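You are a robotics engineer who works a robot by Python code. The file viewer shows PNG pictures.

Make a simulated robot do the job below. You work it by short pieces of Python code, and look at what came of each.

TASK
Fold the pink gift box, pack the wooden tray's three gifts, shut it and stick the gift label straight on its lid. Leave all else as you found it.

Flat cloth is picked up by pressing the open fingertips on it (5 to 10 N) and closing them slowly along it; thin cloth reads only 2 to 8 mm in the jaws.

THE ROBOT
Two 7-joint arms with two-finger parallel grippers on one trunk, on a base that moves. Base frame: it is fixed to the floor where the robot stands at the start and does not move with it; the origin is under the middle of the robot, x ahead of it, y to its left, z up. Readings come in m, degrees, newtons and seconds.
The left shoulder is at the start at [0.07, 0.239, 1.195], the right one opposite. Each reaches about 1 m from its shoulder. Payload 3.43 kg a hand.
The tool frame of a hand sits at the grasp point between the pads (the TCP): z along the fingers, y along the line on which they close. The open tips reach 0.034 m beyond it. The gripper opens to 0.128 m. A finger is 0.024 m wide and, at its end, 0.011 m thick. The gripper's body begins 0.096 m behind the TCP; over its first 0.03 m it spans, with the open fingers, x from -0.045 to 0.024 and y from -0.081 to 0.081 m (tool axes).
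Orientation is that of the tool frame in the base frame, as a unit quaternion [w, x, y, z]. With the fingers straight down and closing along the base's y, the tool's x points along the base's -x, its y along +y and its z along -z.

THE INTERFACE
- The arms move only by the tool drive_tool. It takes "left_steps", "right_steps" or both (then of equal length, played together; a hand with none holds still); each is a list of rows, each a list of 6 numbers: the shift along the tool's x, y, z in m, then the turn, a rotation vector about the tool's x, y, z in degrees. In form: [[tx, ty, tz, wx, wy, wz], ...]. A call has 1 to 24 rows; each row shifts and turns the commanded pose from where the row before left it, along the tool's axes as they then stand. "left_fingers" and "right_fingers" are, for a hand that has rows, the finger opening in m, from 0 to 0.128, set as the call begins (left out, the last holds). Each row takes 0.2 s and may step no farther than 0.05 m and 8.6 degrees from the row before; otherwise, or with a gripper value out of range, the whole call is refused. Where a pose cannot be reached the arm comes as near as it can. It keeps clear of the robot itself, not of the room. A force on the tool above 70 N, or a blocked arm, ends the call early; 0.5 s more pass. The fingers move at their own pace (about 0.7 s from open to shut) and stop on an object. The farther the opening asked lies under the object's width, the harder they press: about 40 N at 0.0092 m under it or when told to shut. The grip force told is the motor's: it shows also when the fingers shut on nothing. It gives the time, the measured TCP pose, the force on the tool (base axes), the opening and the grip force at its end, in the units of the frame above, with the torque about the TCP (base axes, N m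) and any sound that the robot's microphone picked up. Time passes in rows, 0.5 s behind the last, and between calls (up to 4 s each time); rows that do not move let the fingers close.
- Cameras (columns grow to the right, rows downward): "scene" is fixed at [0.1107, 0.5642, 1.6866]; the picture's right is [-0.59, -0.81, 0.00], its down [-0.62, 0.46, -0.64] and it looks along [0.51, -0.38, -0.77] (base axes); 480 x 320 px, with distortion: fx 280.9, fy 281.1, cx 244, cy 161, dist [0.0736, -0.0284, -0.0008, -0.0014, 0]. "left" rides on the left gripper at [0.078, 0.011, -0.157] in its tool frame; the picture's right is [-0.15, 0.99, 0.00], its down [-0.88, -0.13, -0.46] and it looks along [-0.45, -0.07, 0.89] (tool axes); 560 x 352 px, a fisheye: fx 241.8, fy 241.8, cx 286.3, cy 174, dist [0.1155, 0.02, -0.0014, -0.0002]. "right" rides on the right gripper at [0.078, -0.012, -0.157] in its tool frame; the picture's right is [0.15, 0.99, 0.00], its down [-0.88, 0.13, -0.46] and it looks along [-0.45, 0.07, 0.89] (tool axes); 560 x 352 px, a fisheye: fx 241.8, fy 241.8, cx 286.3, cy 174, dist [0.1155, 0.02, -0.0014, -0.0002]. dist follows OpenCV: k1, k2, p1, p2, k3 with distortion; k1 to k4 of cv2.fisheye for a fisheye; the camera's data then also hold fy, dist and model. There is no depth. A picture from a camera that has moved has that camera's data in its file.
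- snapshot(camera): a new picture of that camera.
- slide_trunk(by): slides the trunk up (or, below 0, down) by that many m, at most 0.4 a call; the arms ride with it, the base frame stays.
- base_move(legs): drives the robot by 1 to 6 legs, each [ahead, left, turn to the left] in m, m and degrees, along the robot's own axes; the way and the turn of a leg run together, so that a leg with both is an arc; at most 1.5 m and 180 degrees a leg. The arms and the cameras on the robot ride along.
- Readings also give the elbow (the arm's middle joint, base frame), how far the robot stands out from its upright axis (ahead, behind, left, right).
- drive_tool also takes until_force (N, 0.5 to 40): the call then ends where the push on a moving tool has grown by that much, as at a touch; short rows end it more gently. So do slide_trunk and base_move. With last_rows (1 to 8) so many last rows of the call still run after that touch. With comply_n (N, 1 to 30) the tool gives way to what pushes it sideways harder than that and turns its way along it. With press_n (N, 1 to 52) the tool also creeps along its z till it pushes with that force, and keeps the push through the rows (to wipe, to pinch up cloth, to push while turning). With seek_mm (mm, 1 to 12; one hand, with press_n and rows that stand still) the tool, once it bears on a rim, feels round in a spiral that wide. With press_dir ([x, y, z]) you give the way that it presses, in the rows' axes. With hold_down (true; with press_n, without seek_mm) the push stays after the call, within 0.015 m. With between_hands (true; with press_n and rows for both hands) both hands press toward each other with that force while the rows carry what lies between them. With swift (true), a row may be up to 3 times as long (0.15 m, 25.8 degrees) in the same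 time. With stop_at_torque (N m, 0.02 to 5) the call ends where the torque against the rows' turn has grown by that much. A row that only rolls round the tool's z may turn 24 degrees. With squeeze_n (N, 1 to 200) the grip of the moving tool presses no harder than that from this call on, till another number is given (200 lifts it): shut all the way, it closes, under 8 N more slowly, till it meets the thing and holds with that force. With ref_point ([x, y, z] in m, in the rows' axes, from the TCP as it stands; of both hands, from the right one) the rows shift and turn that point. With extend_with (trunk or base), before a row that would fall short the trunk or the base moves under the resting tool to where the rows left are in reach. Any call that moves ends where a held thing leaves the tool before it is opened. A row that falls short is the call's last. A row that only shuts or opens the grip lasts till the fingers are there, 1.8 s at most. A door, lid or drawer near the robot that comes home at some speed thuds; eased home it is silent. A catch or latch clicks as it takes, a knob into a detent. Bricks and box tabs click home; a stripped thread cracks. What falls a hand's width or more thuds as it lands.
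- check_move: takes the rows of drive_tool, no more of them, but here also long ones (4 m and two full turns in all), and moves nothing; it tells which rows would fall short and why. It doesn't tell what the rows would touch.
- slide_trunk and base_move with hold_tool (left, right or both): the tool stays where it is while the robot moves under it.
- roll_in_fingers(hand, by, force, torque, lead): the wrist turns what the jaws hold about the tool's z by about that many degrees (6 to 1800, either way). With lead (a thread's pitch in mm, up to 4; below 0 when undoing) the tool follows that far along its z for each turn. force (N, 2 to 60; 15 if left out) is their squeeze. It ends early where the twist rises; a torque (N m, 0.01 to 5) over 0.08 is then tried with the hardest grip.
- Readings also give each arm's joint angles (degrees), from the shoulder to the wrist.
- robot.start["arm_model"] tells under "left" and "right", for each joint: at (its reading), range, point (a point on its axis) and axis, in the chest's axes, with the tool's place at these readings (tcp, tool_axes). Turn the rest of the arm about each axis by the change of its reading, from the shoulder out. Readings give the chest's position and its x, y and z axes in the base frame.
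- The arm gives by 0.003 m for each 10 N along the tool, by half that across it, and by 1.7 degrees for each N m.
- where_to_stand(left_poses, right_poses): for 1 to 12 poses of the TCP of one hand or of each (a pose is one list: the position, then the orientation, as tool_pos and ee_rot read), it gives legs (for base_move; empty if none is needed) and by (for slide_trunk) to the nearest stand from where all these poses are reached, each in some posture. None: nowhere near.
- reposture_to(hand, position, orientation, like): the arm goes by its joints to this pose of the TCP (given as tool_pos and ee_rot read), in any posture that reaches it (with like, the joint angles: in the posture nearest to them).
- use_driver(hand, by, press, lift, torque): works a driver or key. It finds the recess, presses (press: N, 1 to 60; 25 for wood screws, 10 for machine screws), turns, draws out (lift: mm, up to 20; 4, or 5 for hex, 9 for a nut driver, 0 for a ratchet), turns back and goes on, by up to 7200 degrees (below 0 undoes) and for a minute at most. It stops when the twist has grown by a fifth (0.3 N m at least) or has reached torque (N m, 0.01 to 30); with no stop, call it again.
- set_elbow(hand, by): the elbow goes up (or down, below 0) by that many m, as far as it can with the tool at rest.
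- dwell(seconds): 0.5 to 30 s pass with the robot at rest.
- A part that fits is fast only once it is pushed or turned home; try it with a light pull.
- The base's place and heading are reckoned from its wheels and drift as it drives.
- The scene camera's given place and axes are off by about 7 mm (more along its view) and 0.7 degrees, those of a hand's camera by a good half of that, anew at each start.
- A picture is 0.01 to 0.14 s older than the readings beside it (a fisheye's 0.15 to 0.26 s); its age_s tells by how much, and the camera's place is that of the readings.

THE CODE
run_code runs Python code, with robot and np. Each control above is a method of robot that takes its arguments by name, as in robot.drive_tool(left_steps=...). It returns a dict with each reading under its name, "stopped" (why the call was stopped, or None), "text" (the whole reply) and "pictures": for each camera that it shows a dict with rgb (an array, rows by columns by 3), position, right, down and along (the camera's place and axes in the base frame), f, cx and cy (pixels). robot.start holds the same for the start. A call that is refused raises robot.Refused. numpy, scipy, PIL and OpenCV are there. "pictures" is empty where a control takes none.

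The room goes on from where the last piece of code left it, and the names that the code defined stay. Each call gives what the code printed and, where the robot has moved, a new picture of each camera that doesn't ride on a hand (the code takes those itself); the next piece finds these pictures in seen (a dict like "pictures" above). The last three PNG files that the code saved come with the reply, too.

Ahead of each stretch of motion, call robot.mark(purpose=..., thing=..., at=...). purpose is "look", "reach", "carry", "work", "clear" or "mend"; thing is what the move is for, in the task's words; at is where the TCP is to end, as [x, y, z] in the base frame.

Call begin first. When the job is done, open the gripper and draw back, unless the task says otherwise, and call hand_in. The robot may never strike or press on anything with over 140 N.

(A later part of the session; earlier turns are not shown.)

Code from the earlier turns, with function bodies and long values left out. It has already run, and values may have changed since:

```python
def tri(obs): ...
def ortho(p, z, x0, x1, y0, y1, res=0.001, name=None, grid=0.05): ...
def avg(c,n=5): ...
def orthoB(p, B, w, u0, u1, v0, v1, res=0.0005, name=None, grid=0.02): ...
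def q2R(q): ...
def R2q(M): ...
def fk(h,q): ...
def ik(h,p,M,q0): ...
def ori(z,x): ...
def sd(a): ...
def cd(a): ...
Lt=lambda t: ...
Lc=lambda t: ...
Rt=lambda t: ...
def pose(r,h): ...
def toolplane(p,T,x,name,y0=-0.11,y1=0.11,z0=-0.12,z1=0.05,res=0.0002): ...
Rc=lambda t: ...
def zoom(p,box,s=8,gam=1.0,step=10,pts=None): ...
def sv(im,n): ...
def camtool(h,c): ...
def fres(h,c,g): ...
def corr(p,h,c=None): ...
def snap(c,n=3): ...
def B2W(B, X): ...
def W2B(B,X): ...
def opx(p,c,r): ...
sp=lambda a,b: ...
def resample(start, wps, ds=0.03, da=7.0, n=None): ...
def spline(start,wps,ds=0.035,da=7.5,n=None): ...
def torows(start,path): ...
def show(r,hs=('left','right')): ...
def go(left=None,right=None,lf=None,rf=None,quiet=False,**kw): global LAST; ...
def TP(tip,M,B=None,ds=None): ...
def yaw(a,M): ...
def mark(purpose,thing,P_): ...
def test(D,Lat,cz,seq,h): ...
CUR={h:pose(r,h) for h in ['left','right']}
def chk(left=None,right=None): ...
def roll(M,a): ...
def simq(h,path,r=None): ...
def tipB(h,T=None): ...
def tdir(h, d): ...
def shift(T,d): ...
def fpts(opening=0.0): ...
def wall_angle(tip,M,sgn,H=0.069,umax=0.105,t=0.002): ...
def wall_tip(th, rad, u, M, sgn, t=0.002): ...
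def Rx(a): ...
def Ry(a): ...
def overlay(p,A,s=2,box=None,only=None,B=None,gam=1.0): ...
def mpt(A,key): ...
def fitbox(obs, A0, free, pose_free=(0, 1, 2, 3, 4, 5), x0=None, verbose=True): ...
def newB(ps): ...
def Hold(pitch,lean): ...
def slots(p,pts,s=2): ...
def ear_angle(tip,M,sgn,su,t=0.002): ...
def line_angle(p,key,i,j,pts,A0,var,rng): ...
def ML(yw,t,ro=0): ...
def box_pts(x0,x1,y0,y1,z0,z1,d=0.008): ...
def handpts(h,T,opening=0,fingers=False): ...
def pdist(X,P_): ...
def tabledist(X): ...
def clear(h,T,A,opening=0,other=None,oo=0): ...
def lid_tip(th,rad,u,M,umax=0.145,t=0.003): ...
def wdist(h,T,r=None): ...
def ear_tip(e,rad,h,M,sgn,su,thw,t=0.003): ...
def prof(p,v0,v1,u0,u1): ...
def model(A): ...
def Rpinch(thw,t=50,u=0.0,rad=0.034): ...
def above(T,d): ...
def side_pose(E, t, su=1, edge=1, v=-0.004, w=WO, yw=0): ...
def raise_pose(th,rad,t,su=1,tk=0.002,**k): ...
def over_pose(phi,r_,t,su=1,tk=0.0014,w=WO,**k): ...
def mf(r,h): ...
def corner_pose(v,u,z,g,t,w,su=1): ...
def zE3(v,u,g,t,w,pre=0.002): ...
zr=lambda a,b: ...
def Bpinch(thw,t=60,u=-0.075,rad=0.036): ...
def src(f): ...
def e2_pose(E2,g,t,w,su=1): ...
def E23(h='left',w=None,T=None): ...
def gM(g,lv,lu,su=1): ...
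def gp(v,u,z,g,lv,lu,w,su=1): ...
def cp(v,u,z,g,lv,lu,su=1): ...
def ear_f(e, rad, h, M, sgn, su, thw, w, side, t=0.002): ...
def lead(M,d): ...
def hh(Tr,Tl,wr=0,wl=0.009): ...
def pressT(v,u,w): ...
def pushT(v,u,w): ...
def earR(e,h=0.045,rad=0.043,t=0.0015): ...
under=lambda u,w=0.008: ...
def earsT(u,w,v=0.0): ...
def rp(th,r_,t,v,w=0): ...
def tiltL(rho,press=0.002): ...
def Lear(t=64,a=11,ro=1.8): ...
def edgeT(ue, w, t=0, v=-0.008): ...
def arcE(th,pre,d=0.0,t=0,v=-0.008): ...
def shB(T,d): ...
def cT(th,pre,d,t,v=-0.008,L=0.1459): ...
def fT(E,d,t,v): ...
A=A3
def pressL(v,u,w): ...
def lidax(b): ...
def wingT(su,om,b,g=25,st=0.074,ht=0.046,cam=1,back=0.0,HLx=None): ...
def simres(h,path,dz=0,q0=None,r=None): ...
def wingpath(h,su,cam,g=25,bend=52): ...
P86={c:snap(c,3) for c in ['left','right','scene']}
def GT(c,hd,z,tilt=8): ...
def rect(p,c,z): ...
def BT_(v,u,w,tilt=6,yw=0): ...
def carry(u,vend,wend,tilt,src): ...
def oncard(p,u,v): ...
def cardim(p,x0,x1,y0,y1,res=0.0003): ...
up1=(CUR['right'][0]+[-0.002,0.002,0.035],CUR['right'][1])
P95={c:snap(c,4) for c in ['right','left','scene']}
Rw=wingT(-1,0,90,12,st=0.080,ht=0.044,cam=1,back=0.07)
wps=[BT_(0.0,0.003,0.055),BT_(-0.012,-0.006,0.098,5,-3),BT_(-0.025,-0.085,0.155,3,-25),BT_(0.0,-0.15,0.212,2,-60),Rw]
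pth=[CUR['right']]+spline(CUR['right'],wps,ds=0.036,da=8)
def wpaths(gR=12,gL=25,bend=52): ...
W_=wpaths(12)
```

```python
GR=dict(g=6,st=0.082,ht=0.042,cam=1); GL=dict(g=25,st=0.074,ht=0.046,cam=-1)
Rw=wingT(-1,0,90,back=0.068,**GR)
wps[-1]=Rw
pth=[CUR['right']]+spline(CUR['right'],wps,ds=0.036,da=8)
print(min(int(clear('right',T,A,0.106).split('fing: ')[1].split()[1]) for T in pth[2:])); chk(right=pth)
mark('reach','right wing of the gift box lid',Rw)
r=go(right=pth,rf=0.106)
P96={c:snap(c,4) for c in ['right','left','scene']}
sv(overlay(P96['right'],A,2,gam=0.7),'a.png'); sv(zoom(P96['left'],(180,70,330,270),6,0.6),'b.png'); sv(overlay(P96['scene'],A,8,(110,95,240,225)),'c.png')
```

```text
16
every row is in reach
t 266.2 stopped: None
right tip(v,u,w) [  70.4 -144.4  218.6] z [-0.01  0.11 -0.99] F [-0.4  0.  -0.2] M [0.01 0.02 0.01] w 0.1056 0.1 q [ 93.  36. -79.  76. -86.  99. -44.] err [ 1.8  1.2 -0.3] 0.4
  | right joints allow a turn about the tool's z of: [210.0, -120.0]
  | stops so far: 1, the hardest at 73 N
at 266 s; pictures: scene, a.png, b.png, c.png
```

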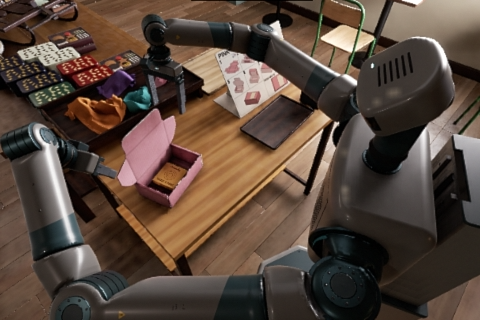

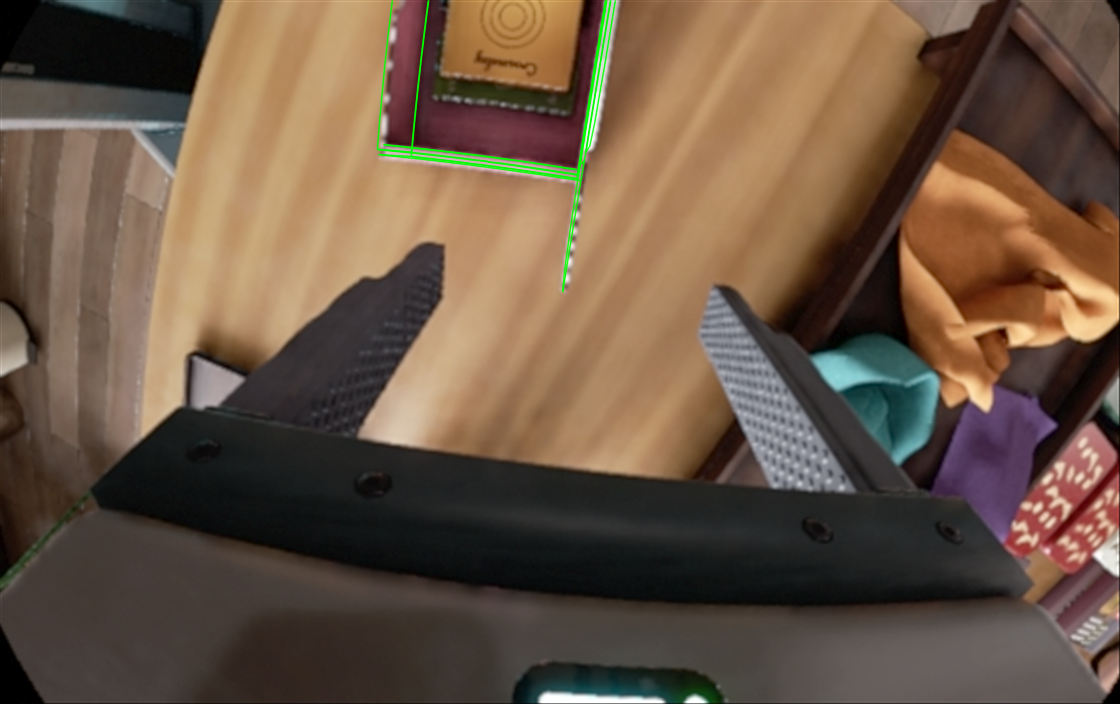

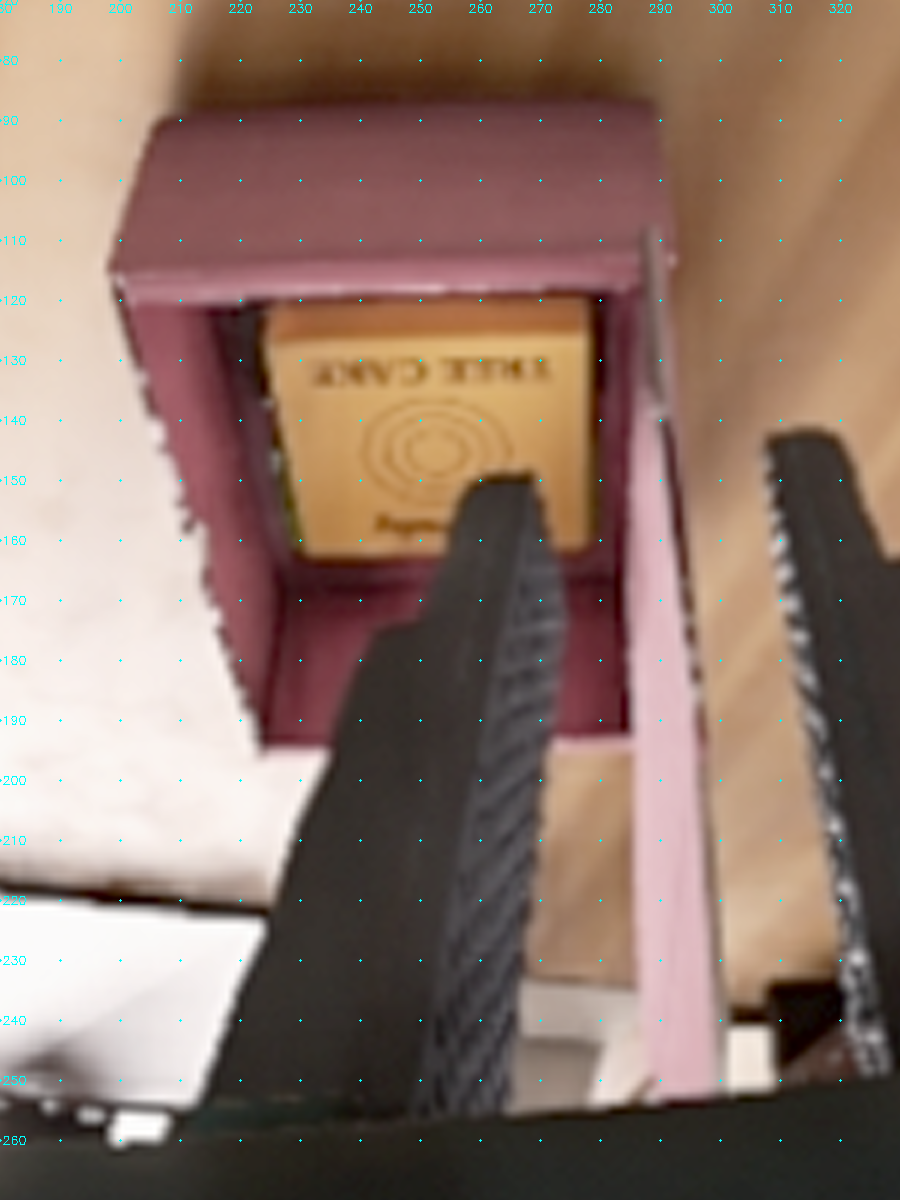

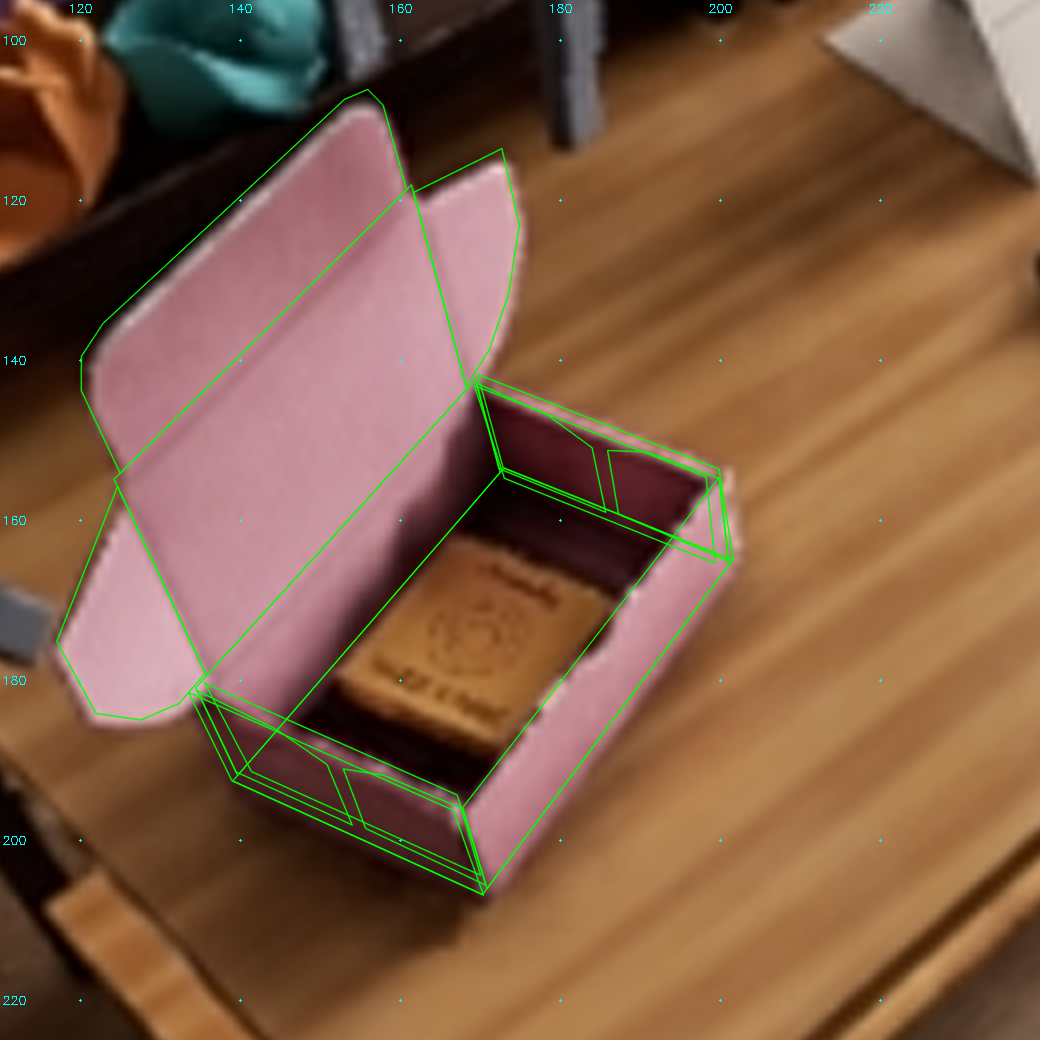

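```python
pl,pr,p5,p6=P96['left'],P96['right'],P95['right'],P86['left']
sv(zoom(pr,(170,0,330,160),6,0.7),'a.png'); sv(zoom(p5,(90,20,500,250),3,0.6,20),'b.png'); sv(zoom(p6,(50,0,310,240),4,0.7,20),'c.png')
```

```text
at 266 s; pictures: a.png, b.png, c.png
```

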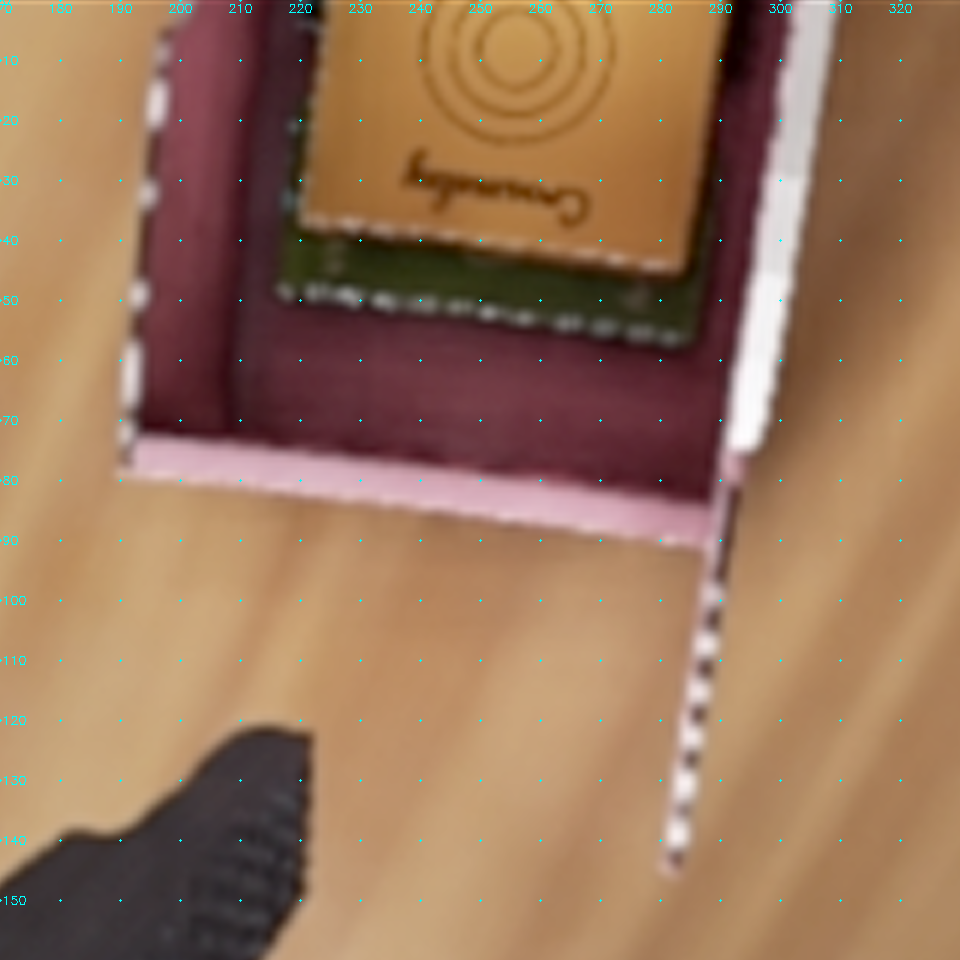

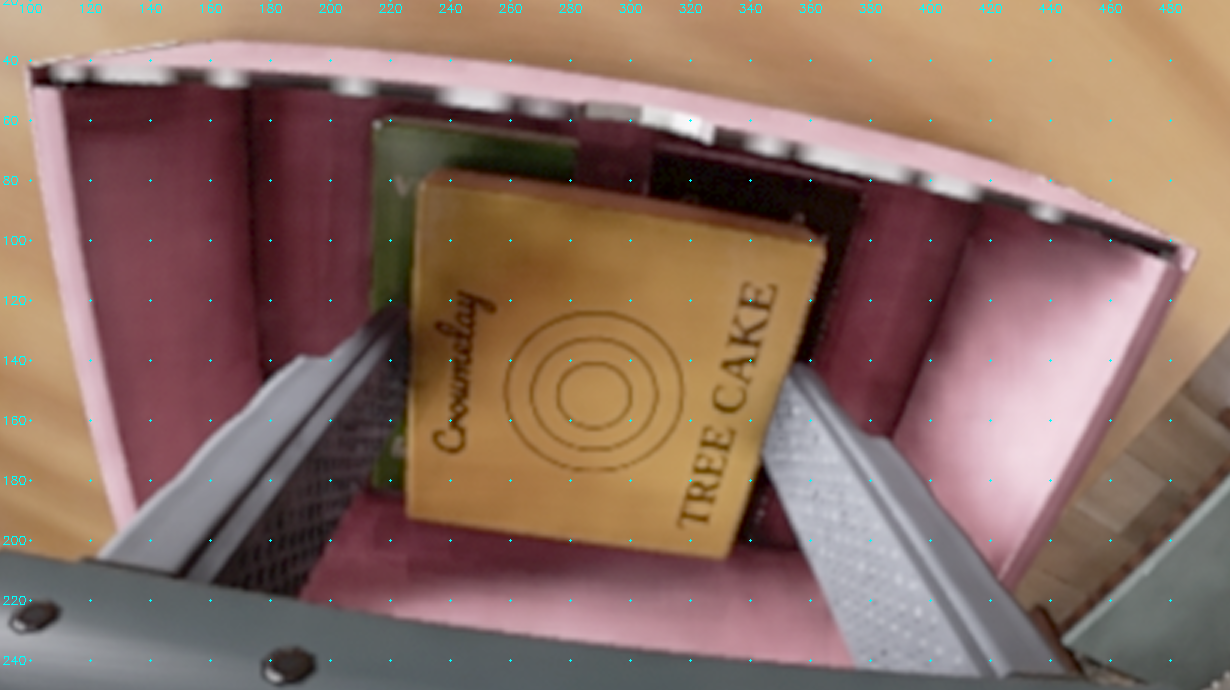

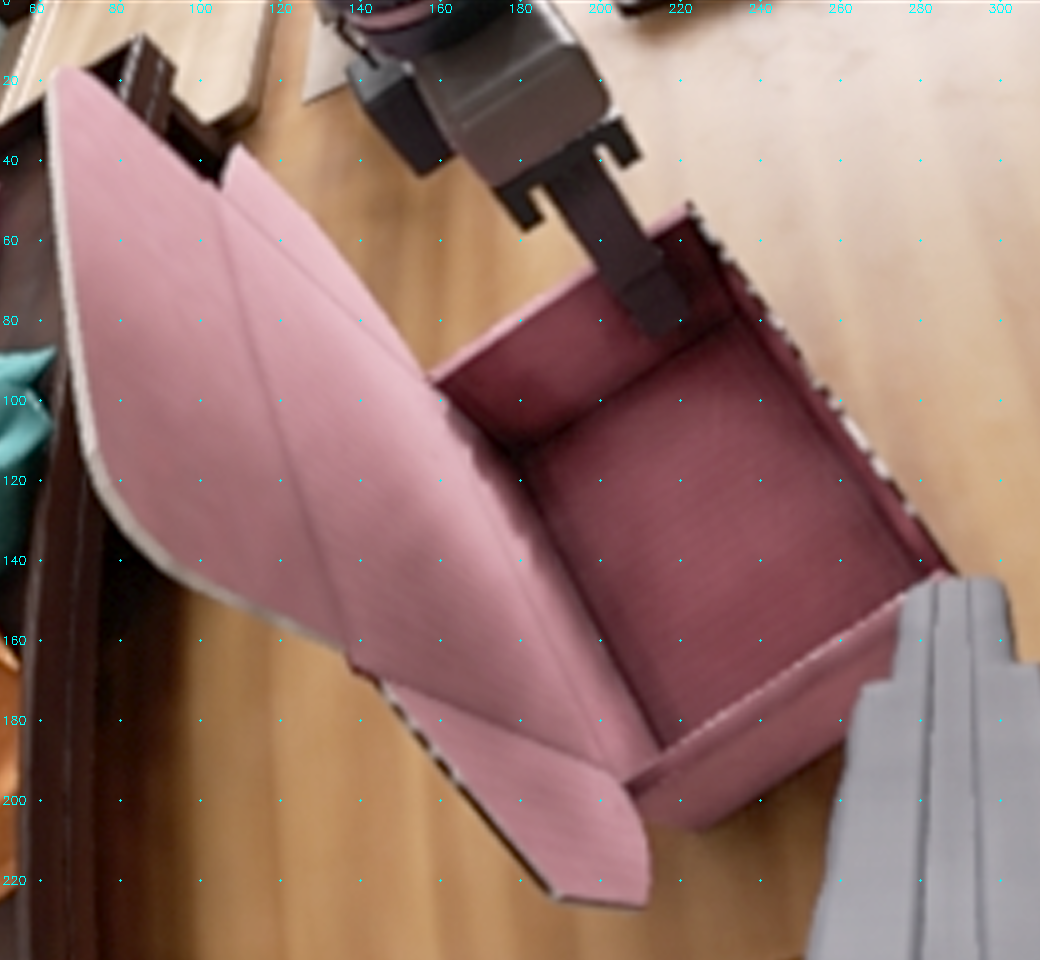

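```python
obs=[(pl,(-0.069,0.1083,-0.0025),206,90),(pl,(0.069,0.1083,-0.0025),289.5,86.7),(pl,(-0.069,0.1083,0.0693),198.3,115),(pl,(0.069,0.1083,0.0693),293,112),(pl,(-0.069,-0.1075,0.070),223.5,195.5),(pl,('wL',3),288.3,108.5),(pl,('wL',4),289.7,137.5),
(pr,(-0.069,-0.1083,0.0693),189.5,79.5),(pr,(-0.066,-0.0988,0.0705),192.7,72),(pr,('wR',4),282,145),
(p5,(-0.066,-0.0988,0.0705),110.5,48.5),(p5,(-0.069,-0.1083,0.0693),99.5,41),(p5,(-0.069,0.1083,0.0693),489,103.5),(p5,(-0.066,0.0988,0.0705),476.5,105),
(p6,('wL',4),189,224),(p6,('wL',3),211,226),(p6,('wR',4),109.5,36),(p6,('lid',3),104.5,46),(p6,('lid',2),137,165),(p6,(0.0672,-0.0988,0),179.5,112.5),(p6,(0.069,0.1083,-0.0025),224,207.5)]
ps,A3=fitbox(obs,A,['B','lid','wL','wR'],(0,1,2,5))
ps,A3=fitbox(obs,A,['B','lid','wL','wR'],(0,1,5))
m=model(A3); print(np.round(m['lid']*1000,1),np.round(m['wL']*1000,1),np.round(m['wR']*1000,1))
```

```text
pose [0.4 2.  0.2 0.  0.  0.3] {'B': 90.5, 'lid': 1.4, 'wL': 8.3, 'wR': -1.3} res [ 1.5  0.8  0.2  1.4  0.9  2.3 -0.1  2.2  0.6  2.6  0.   2.4  0.1  2.7
  0.2 -2.6 -0.7 -2.  -0.5 -1.6  1.6 -1.4 -1.4 -0.1 -0.6 -0.2 -1.1  0.
  0.4  0.3  0.4  1.6 -1.2  0.5 -2.1 -0.4  2.7  1.1 -0.8  4.6  1.6  1.3]
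pose [0.4 2.  0.  0.  0.  0.2] {'B': 90.6, 'lid': 1.3, 'wL': 8.2, 'wR': -1.4} res [ 1.6  0.7  0.2  1.4  0.9  2.2 -0.   2.1  0.6  2.5  0.   2.3  0.1  2.6
  0.3 -2.6 -0.6 -2.  -0.5 -1.6  1.9 -1.4 -1.1 -0.2 -0.9 -0.2 -1.4 -0.
  0.5  0.3  0.4  1.6 -1.1  0.5 -1.9 -0.4  2.9  1.1 -0.7  4.6  1.6  1.3]
[[ 67.8 -96.5  69.2]
 [ 67.8  96.5  69.2]
 [ 63.6  96.5 202.7]
 [ 63.6 -96.5 202.7]] [[ 67.7  96.5  71.2]
 [ 64.6 117.3  77.1]
 [ 60.8 139.1  96. ]
 [ 57.2 157.4 126.9]
 [ 55.6 157.4 175.9]
 [ 63.7  96.5 198.2]] [[  67.7  -96.5   71.2]
 [  68.1 -117.5   77.3]
 [  68.  -139.5   96.3]
 [  67.4 -158.   127.3]
 [  65.9 -158.   176.2]
 [  63.7  -96.5  198.2]]
at 266 s; pictures: none, as the robot has not moved
```

```python
BX=newB([0.4,2.0,0,0,0,0.25]); A=A3; HL=np.array([0.068,0,0.0693])
TL=wingT(1,8,88,**GL); TR=wingT(-1,0,88,**GR)
lp=spline(CUR['left'],[wingT(1,8,88,back=0.045,**GL),TL],n=5); rp_=spline(CUR['right'],[wingT(-1,0,88,back=0.045,**GR),TR],n=5)
for a,b in zip(lp,rp_): print(clear('left',a,A,0.03),'||',clear('right',b,A,0.03))
mark('reach','wings of the gift box lid',TR)
r=go(left=lp,right=rp_,rf=0.03)
def foldpaths(n1=13,n2=6,bend=53,om1=93):
    out={}
    for h,su,G_,om0 in (('left',1,GL,8),('right',-1,GR,0)):
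        out[h]=[wingT(su,om0+(om1-om0)*f,88-3*f*f,**G_) for f in np.linspace(0,1,n1+1)[1:]]+[shB(wingT(su,om1,b,**G_),[0,0,-0.001]) for b in np.linspace(85,bend,n2+1)[1:]]
    return out
W_=foldpaths(); chk(left=W_['left'],right=W_['right'])
P97={c:snap(c,3) for c in ['right','left']}
sv(overlay(P97['right'],A,3,(120,0,460,260),gam=0.7),'a.png'); sv(overlay(P97['left'],A,3,(120,0,460,260),gam=0.7),'b.png')
```

```text
body: tuck 123 wL 160 lid 163 | fing: wL 33 lid 63 tuck 66 |  || body: tuck 87 lid 140 wR 144 | fing: wR 25 lid 39 tuck 42 | 
body: tuck 109 wL 144 lid 147 | fing: wL 20 lid 58 tuck 61 |  || body: tuck 75 lid 126 wR 131 | fing: wR 15 lid 37 tuck 41 | 
body: tuck 96 wL 127 lid 131 | fing: wL 14 lid 51 tuck 60 |  || body: tuck 64 lid 113 wR 117 | fing: wR 13 lid 36 tuck 41 | 
body: tuck 83 wL 110 lid 114 | fing: wL 14 lid 45 tuck 60 |  || body: tuck 54 lid 100 wR 104 | fing: wR 13 lid 34 tuck 41 | 
body: tuck 70 wL 93 lid 98 | fing: wL 14 lid 38 tuck 59 |  || body: tuck 45 lid 86 wR 90 | fing: wR 13 lid 33 tuck 41 | 
t 268.7 stopped: None
left tip(v,u,w) [ 58.1 142.9 142.7] z [ 0.09 -0.42 -0.9 ] F [0.3 0.8 0.1] M [-0.01 -0.02  0.01] w 0.03 0.1 q [ 74.  21. -59.  75.  83. -88. -39.] err [-0.9  0.9 -0.4] 0.1
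right tip(v,u,w) [  66.9 -138.6  151.1] z [ 0.03  0.11 -0.99] F [-0.7 -0.4 -0.1] M [-0.01 -0.    0.  ] w 0.0574 0.1 q [ 88.  37. -80.  81. -91.  92. -42.] err [ 1.8 -0.2 -0.1] 0.2
  | left joints allow a turn about the tool's z of: [130.0, -210.0]
  | right joints allow a turn about the tool's z of: [210.0, -130.0]
  | stops so far: 1, the hardest at 73 N
every row is in reach
at 270 s; pictures: scene, a.png, b.png
```

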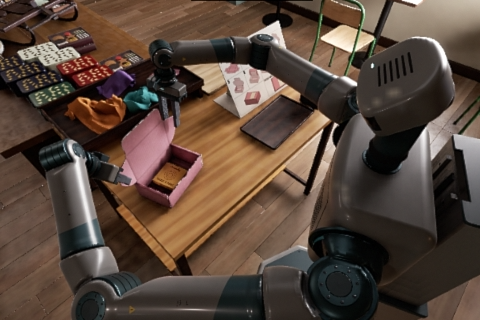

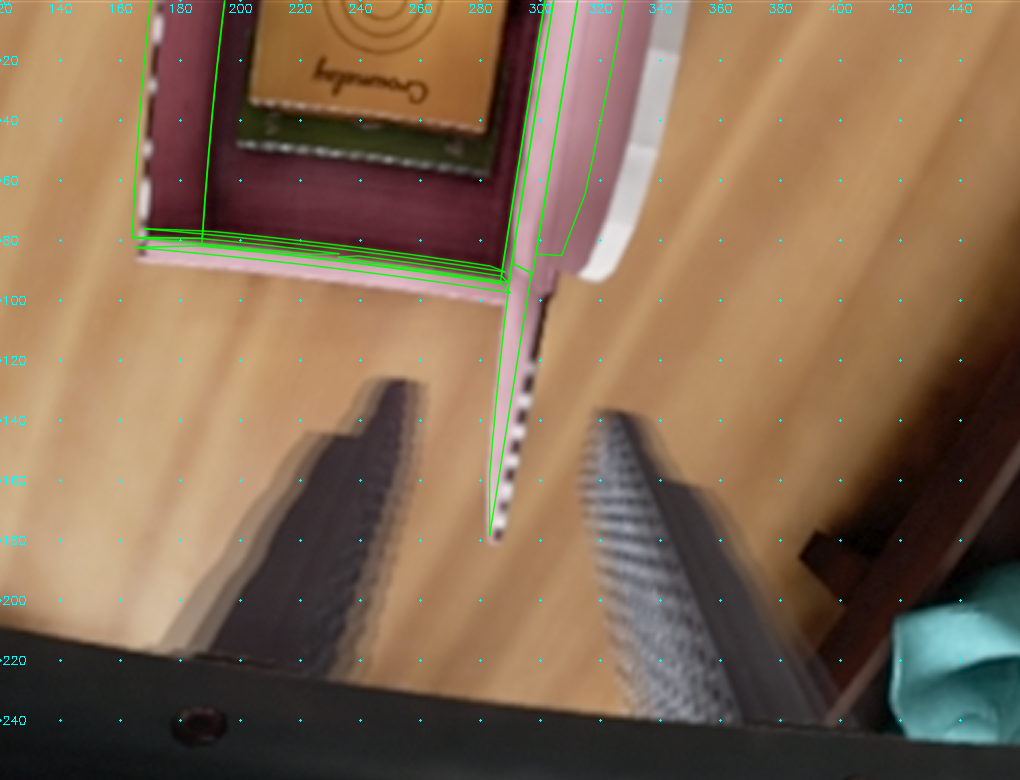

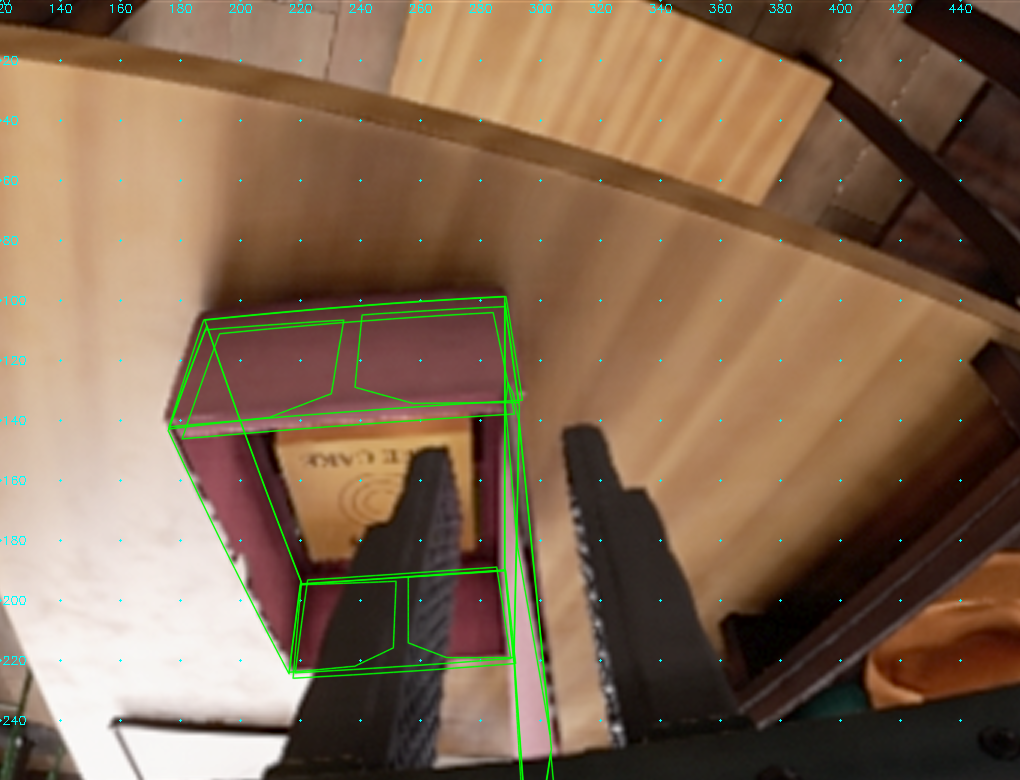

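```python
mark('work','wings of the gift box lid',W_['right'][12])
r=go(left=[CUR['left']],right=[CUR['right']],lf=0.0,rf=0.0,squeeze_n=22)
if r['left_gripper_width']<0.006 and r['right_gripper_width']<0.006 and not r['stopped']:
    r=go(left=W_['left'][:13],right=W_['right'][:13])
P98={c:snap(c,3) for c in ['right','left','scene']}
A.update(wL=93,wR=93,lid=4.4)
sv(overlay(P98['right'],A,2,gam=0.7),'a.png'); sv(overlay(P98['left'],A,2,gam=0.7),'b.png'); sv(overlay(P98['scene'],A,8,(110,95,240,225)),'c.png')
```

```text
t 271.4 stopped: None
left tip(v,u,w) [ 57.8 143.3 143.2] z [ 0.09 -0.42 -0.9 ] F [ 0.1 -0.   1.4] M [-0.13  0.05 -0.02] w 0.0018 38.7 q [ 74.  21. -59.  76.  83. -88. -39.] err [-1.2  1.3  0.1] 0.0
right tip(v,u,w) [  66.8 -139.1  150.7] z [ 0.03  0.11 -0.99] F [-0.5  0.1 -0.3] M [-0.27 -0.08 -0.01] w 0.0016 40.1 q [ 88.  37. -80.  81. -91.  92. -42.] err [ 1.7 -0.6 -0.5] 0.2
  | left_mean force: [0.14, 0.2, 0.21]
  | right_mean force: [0.12, -0.11, 0.15]
  | left joints allow a turn about the tool's z of: [130.0, -210.0]
  | right joints allow a turn about the tool's z of: [210.0, -130.0]
  | stops so far: 1, the hardest at 73 N
t 274.5 stopped: None
left tip(v,u,w) [ 16.1  95.7 139.1] z [ 0.5   0.02 -0.87] F [-0.4 -0.3  0.5] M [ 0.06  0.08 -0.07] w 0.002 21.5 q [  69.   13.  -65.  104.   43. -104.   70.] err [0.3 1.8 0. ] 0.5
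right tip(v,u,w) [ 20.  -93.1 147.4] z [ 0.19 -0.   -0.98] F [ 0.9 -0.2  0.7] M [-0.08 -0.09  0.06] w 0.0019 21.2 q [  86.   36.  -81.   99. -102.   94.   70.] err [1.  1.2 0.1] 0.3
  | left joints allow a turn about the tool's z of: [270.0, -120.0]
  | right joints allow a turn about the tool's z of: [100.0, -240.0]
  | stops so far: 1, the hardest at 73 N
at 275 s; pictures: scene, a.png, b.png, c.png
```

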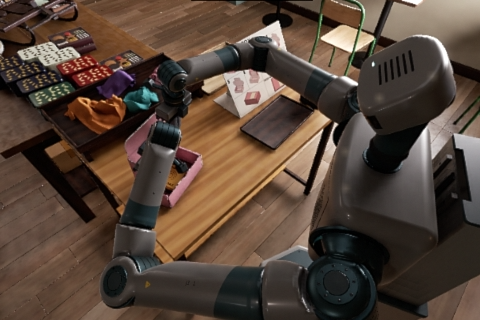

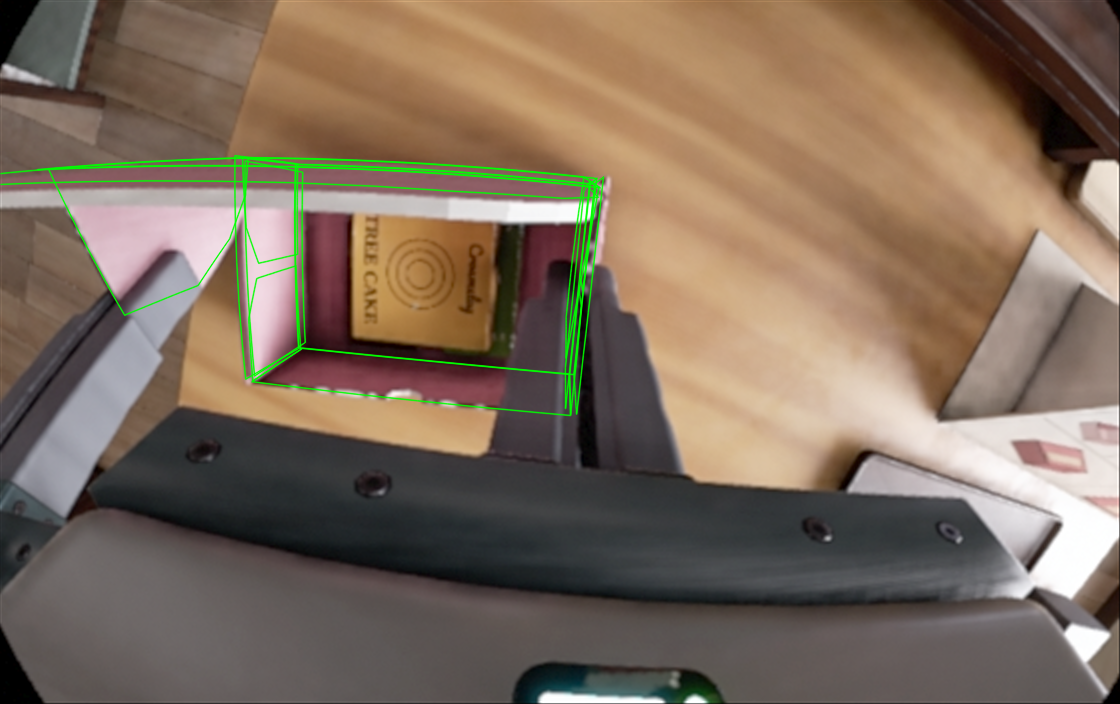

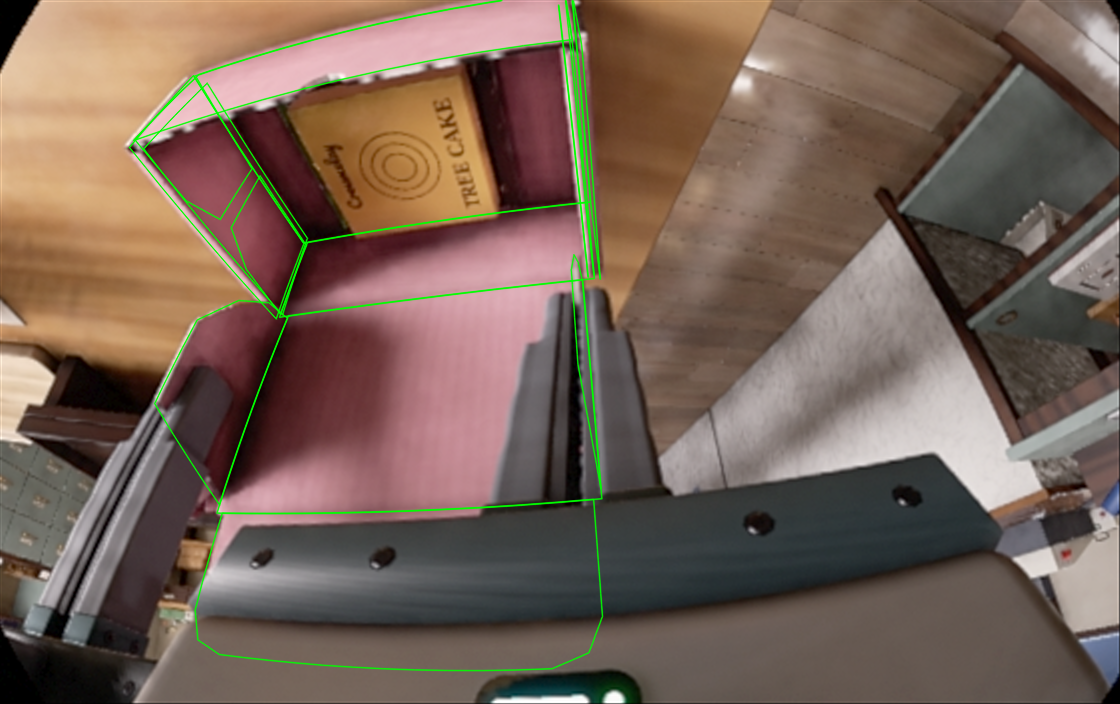

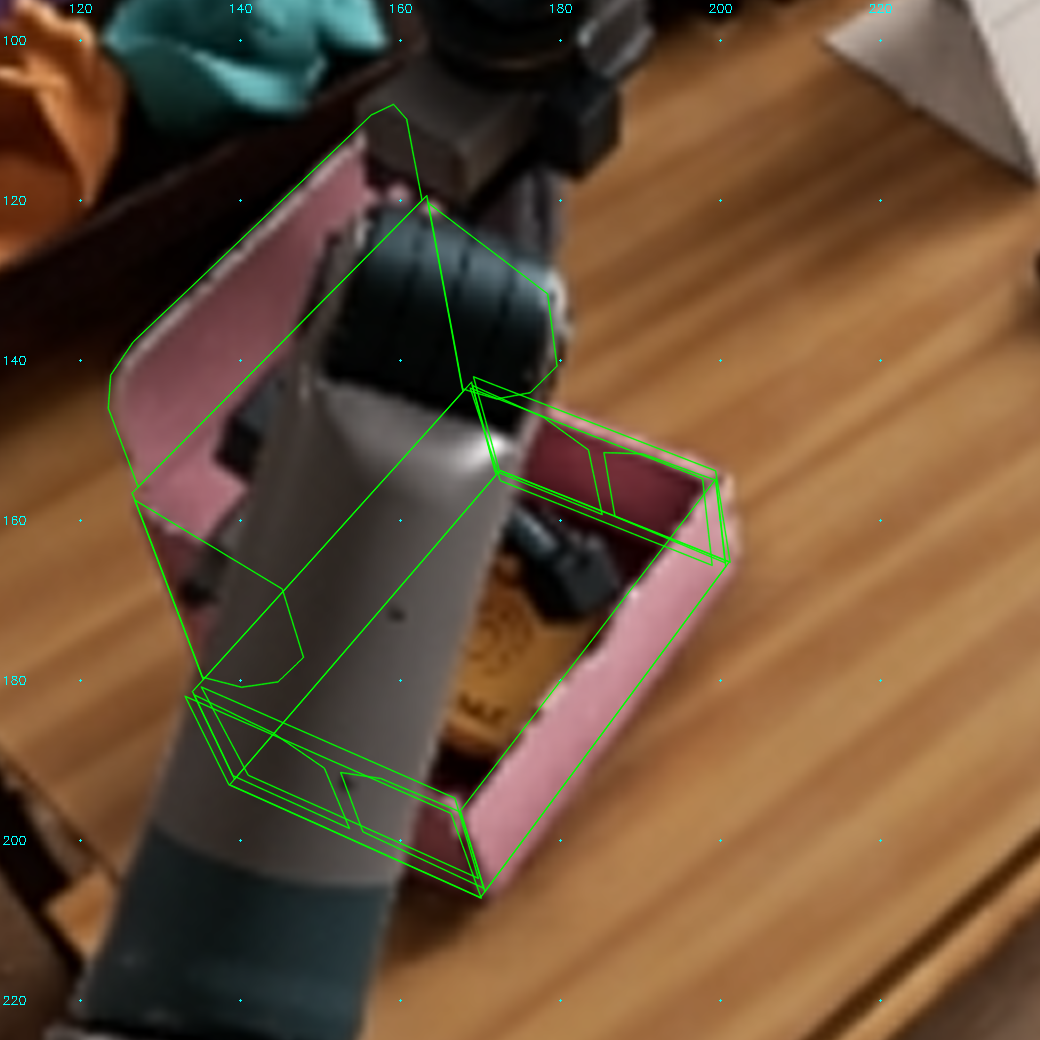

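```python
W2_={}
for h,su,G_ in (('left',1,GL),('right',-1,GR)):
    W2_[h]=[shB(wingT(su,om,b,**G_),[0,0,-0.001]) for om,b in zip((94,95,95,95,94,93,92),np.linspace(85,53,8)[1:])]
chk(left=W2_['left'],right=W2_['right'])
mark('work','lid of the pink gift box',W2_['right'][-1])
r=go(left=W2_['left'],right=W2_['right'])
P99={c:snap(c,3) for c in ['right','left','scene']}
A.update(wL=92,wR=92,lid=36.4)
sv(overlay(P99['right'],A,2,gam=0.7),'a.png'); sv(overlay(P99['left'],A,2,gam=0.7),'b.png'); sv(zoom(P99['left'],(60,40,340,270),4,0.6),'c.png')
```

```text
every row is in reach
t 276.5 stopped: None
left tip(v,u,w) [-13.   95.5  99.6] z [ 0.88  0.01 -0.47] F [-0.   1.   0.1] M [ 0.07 -0.06  0.06] w 0.002 21.4 q [ 59.  19. -84. 121.  -1. -98.  83.] err [ 0.2  0.7 -0.2] 0.1
right tip(v,u,w) [-13.1 -95.6 109.9] z [ 0.68 -0.   -0.73] F [ 0.2 -0.3  2.3] M [-0.14 -0.18 -0.04] w 0.0019 20.6 q [  77.   43.  -89.  130. -146.   91.   93.] err [ 1.7 -0.6  1.3] 0.2
  | left joints allow a turn about the tool's z of: [320.0, -140.0]
  | right joints allow a turn about the tool's z of: [120.0, -300.0]
  | stops so far: 1, the hardest at 73 N
at 276 s; pictures: scene, a.png, b.png, c.png
```

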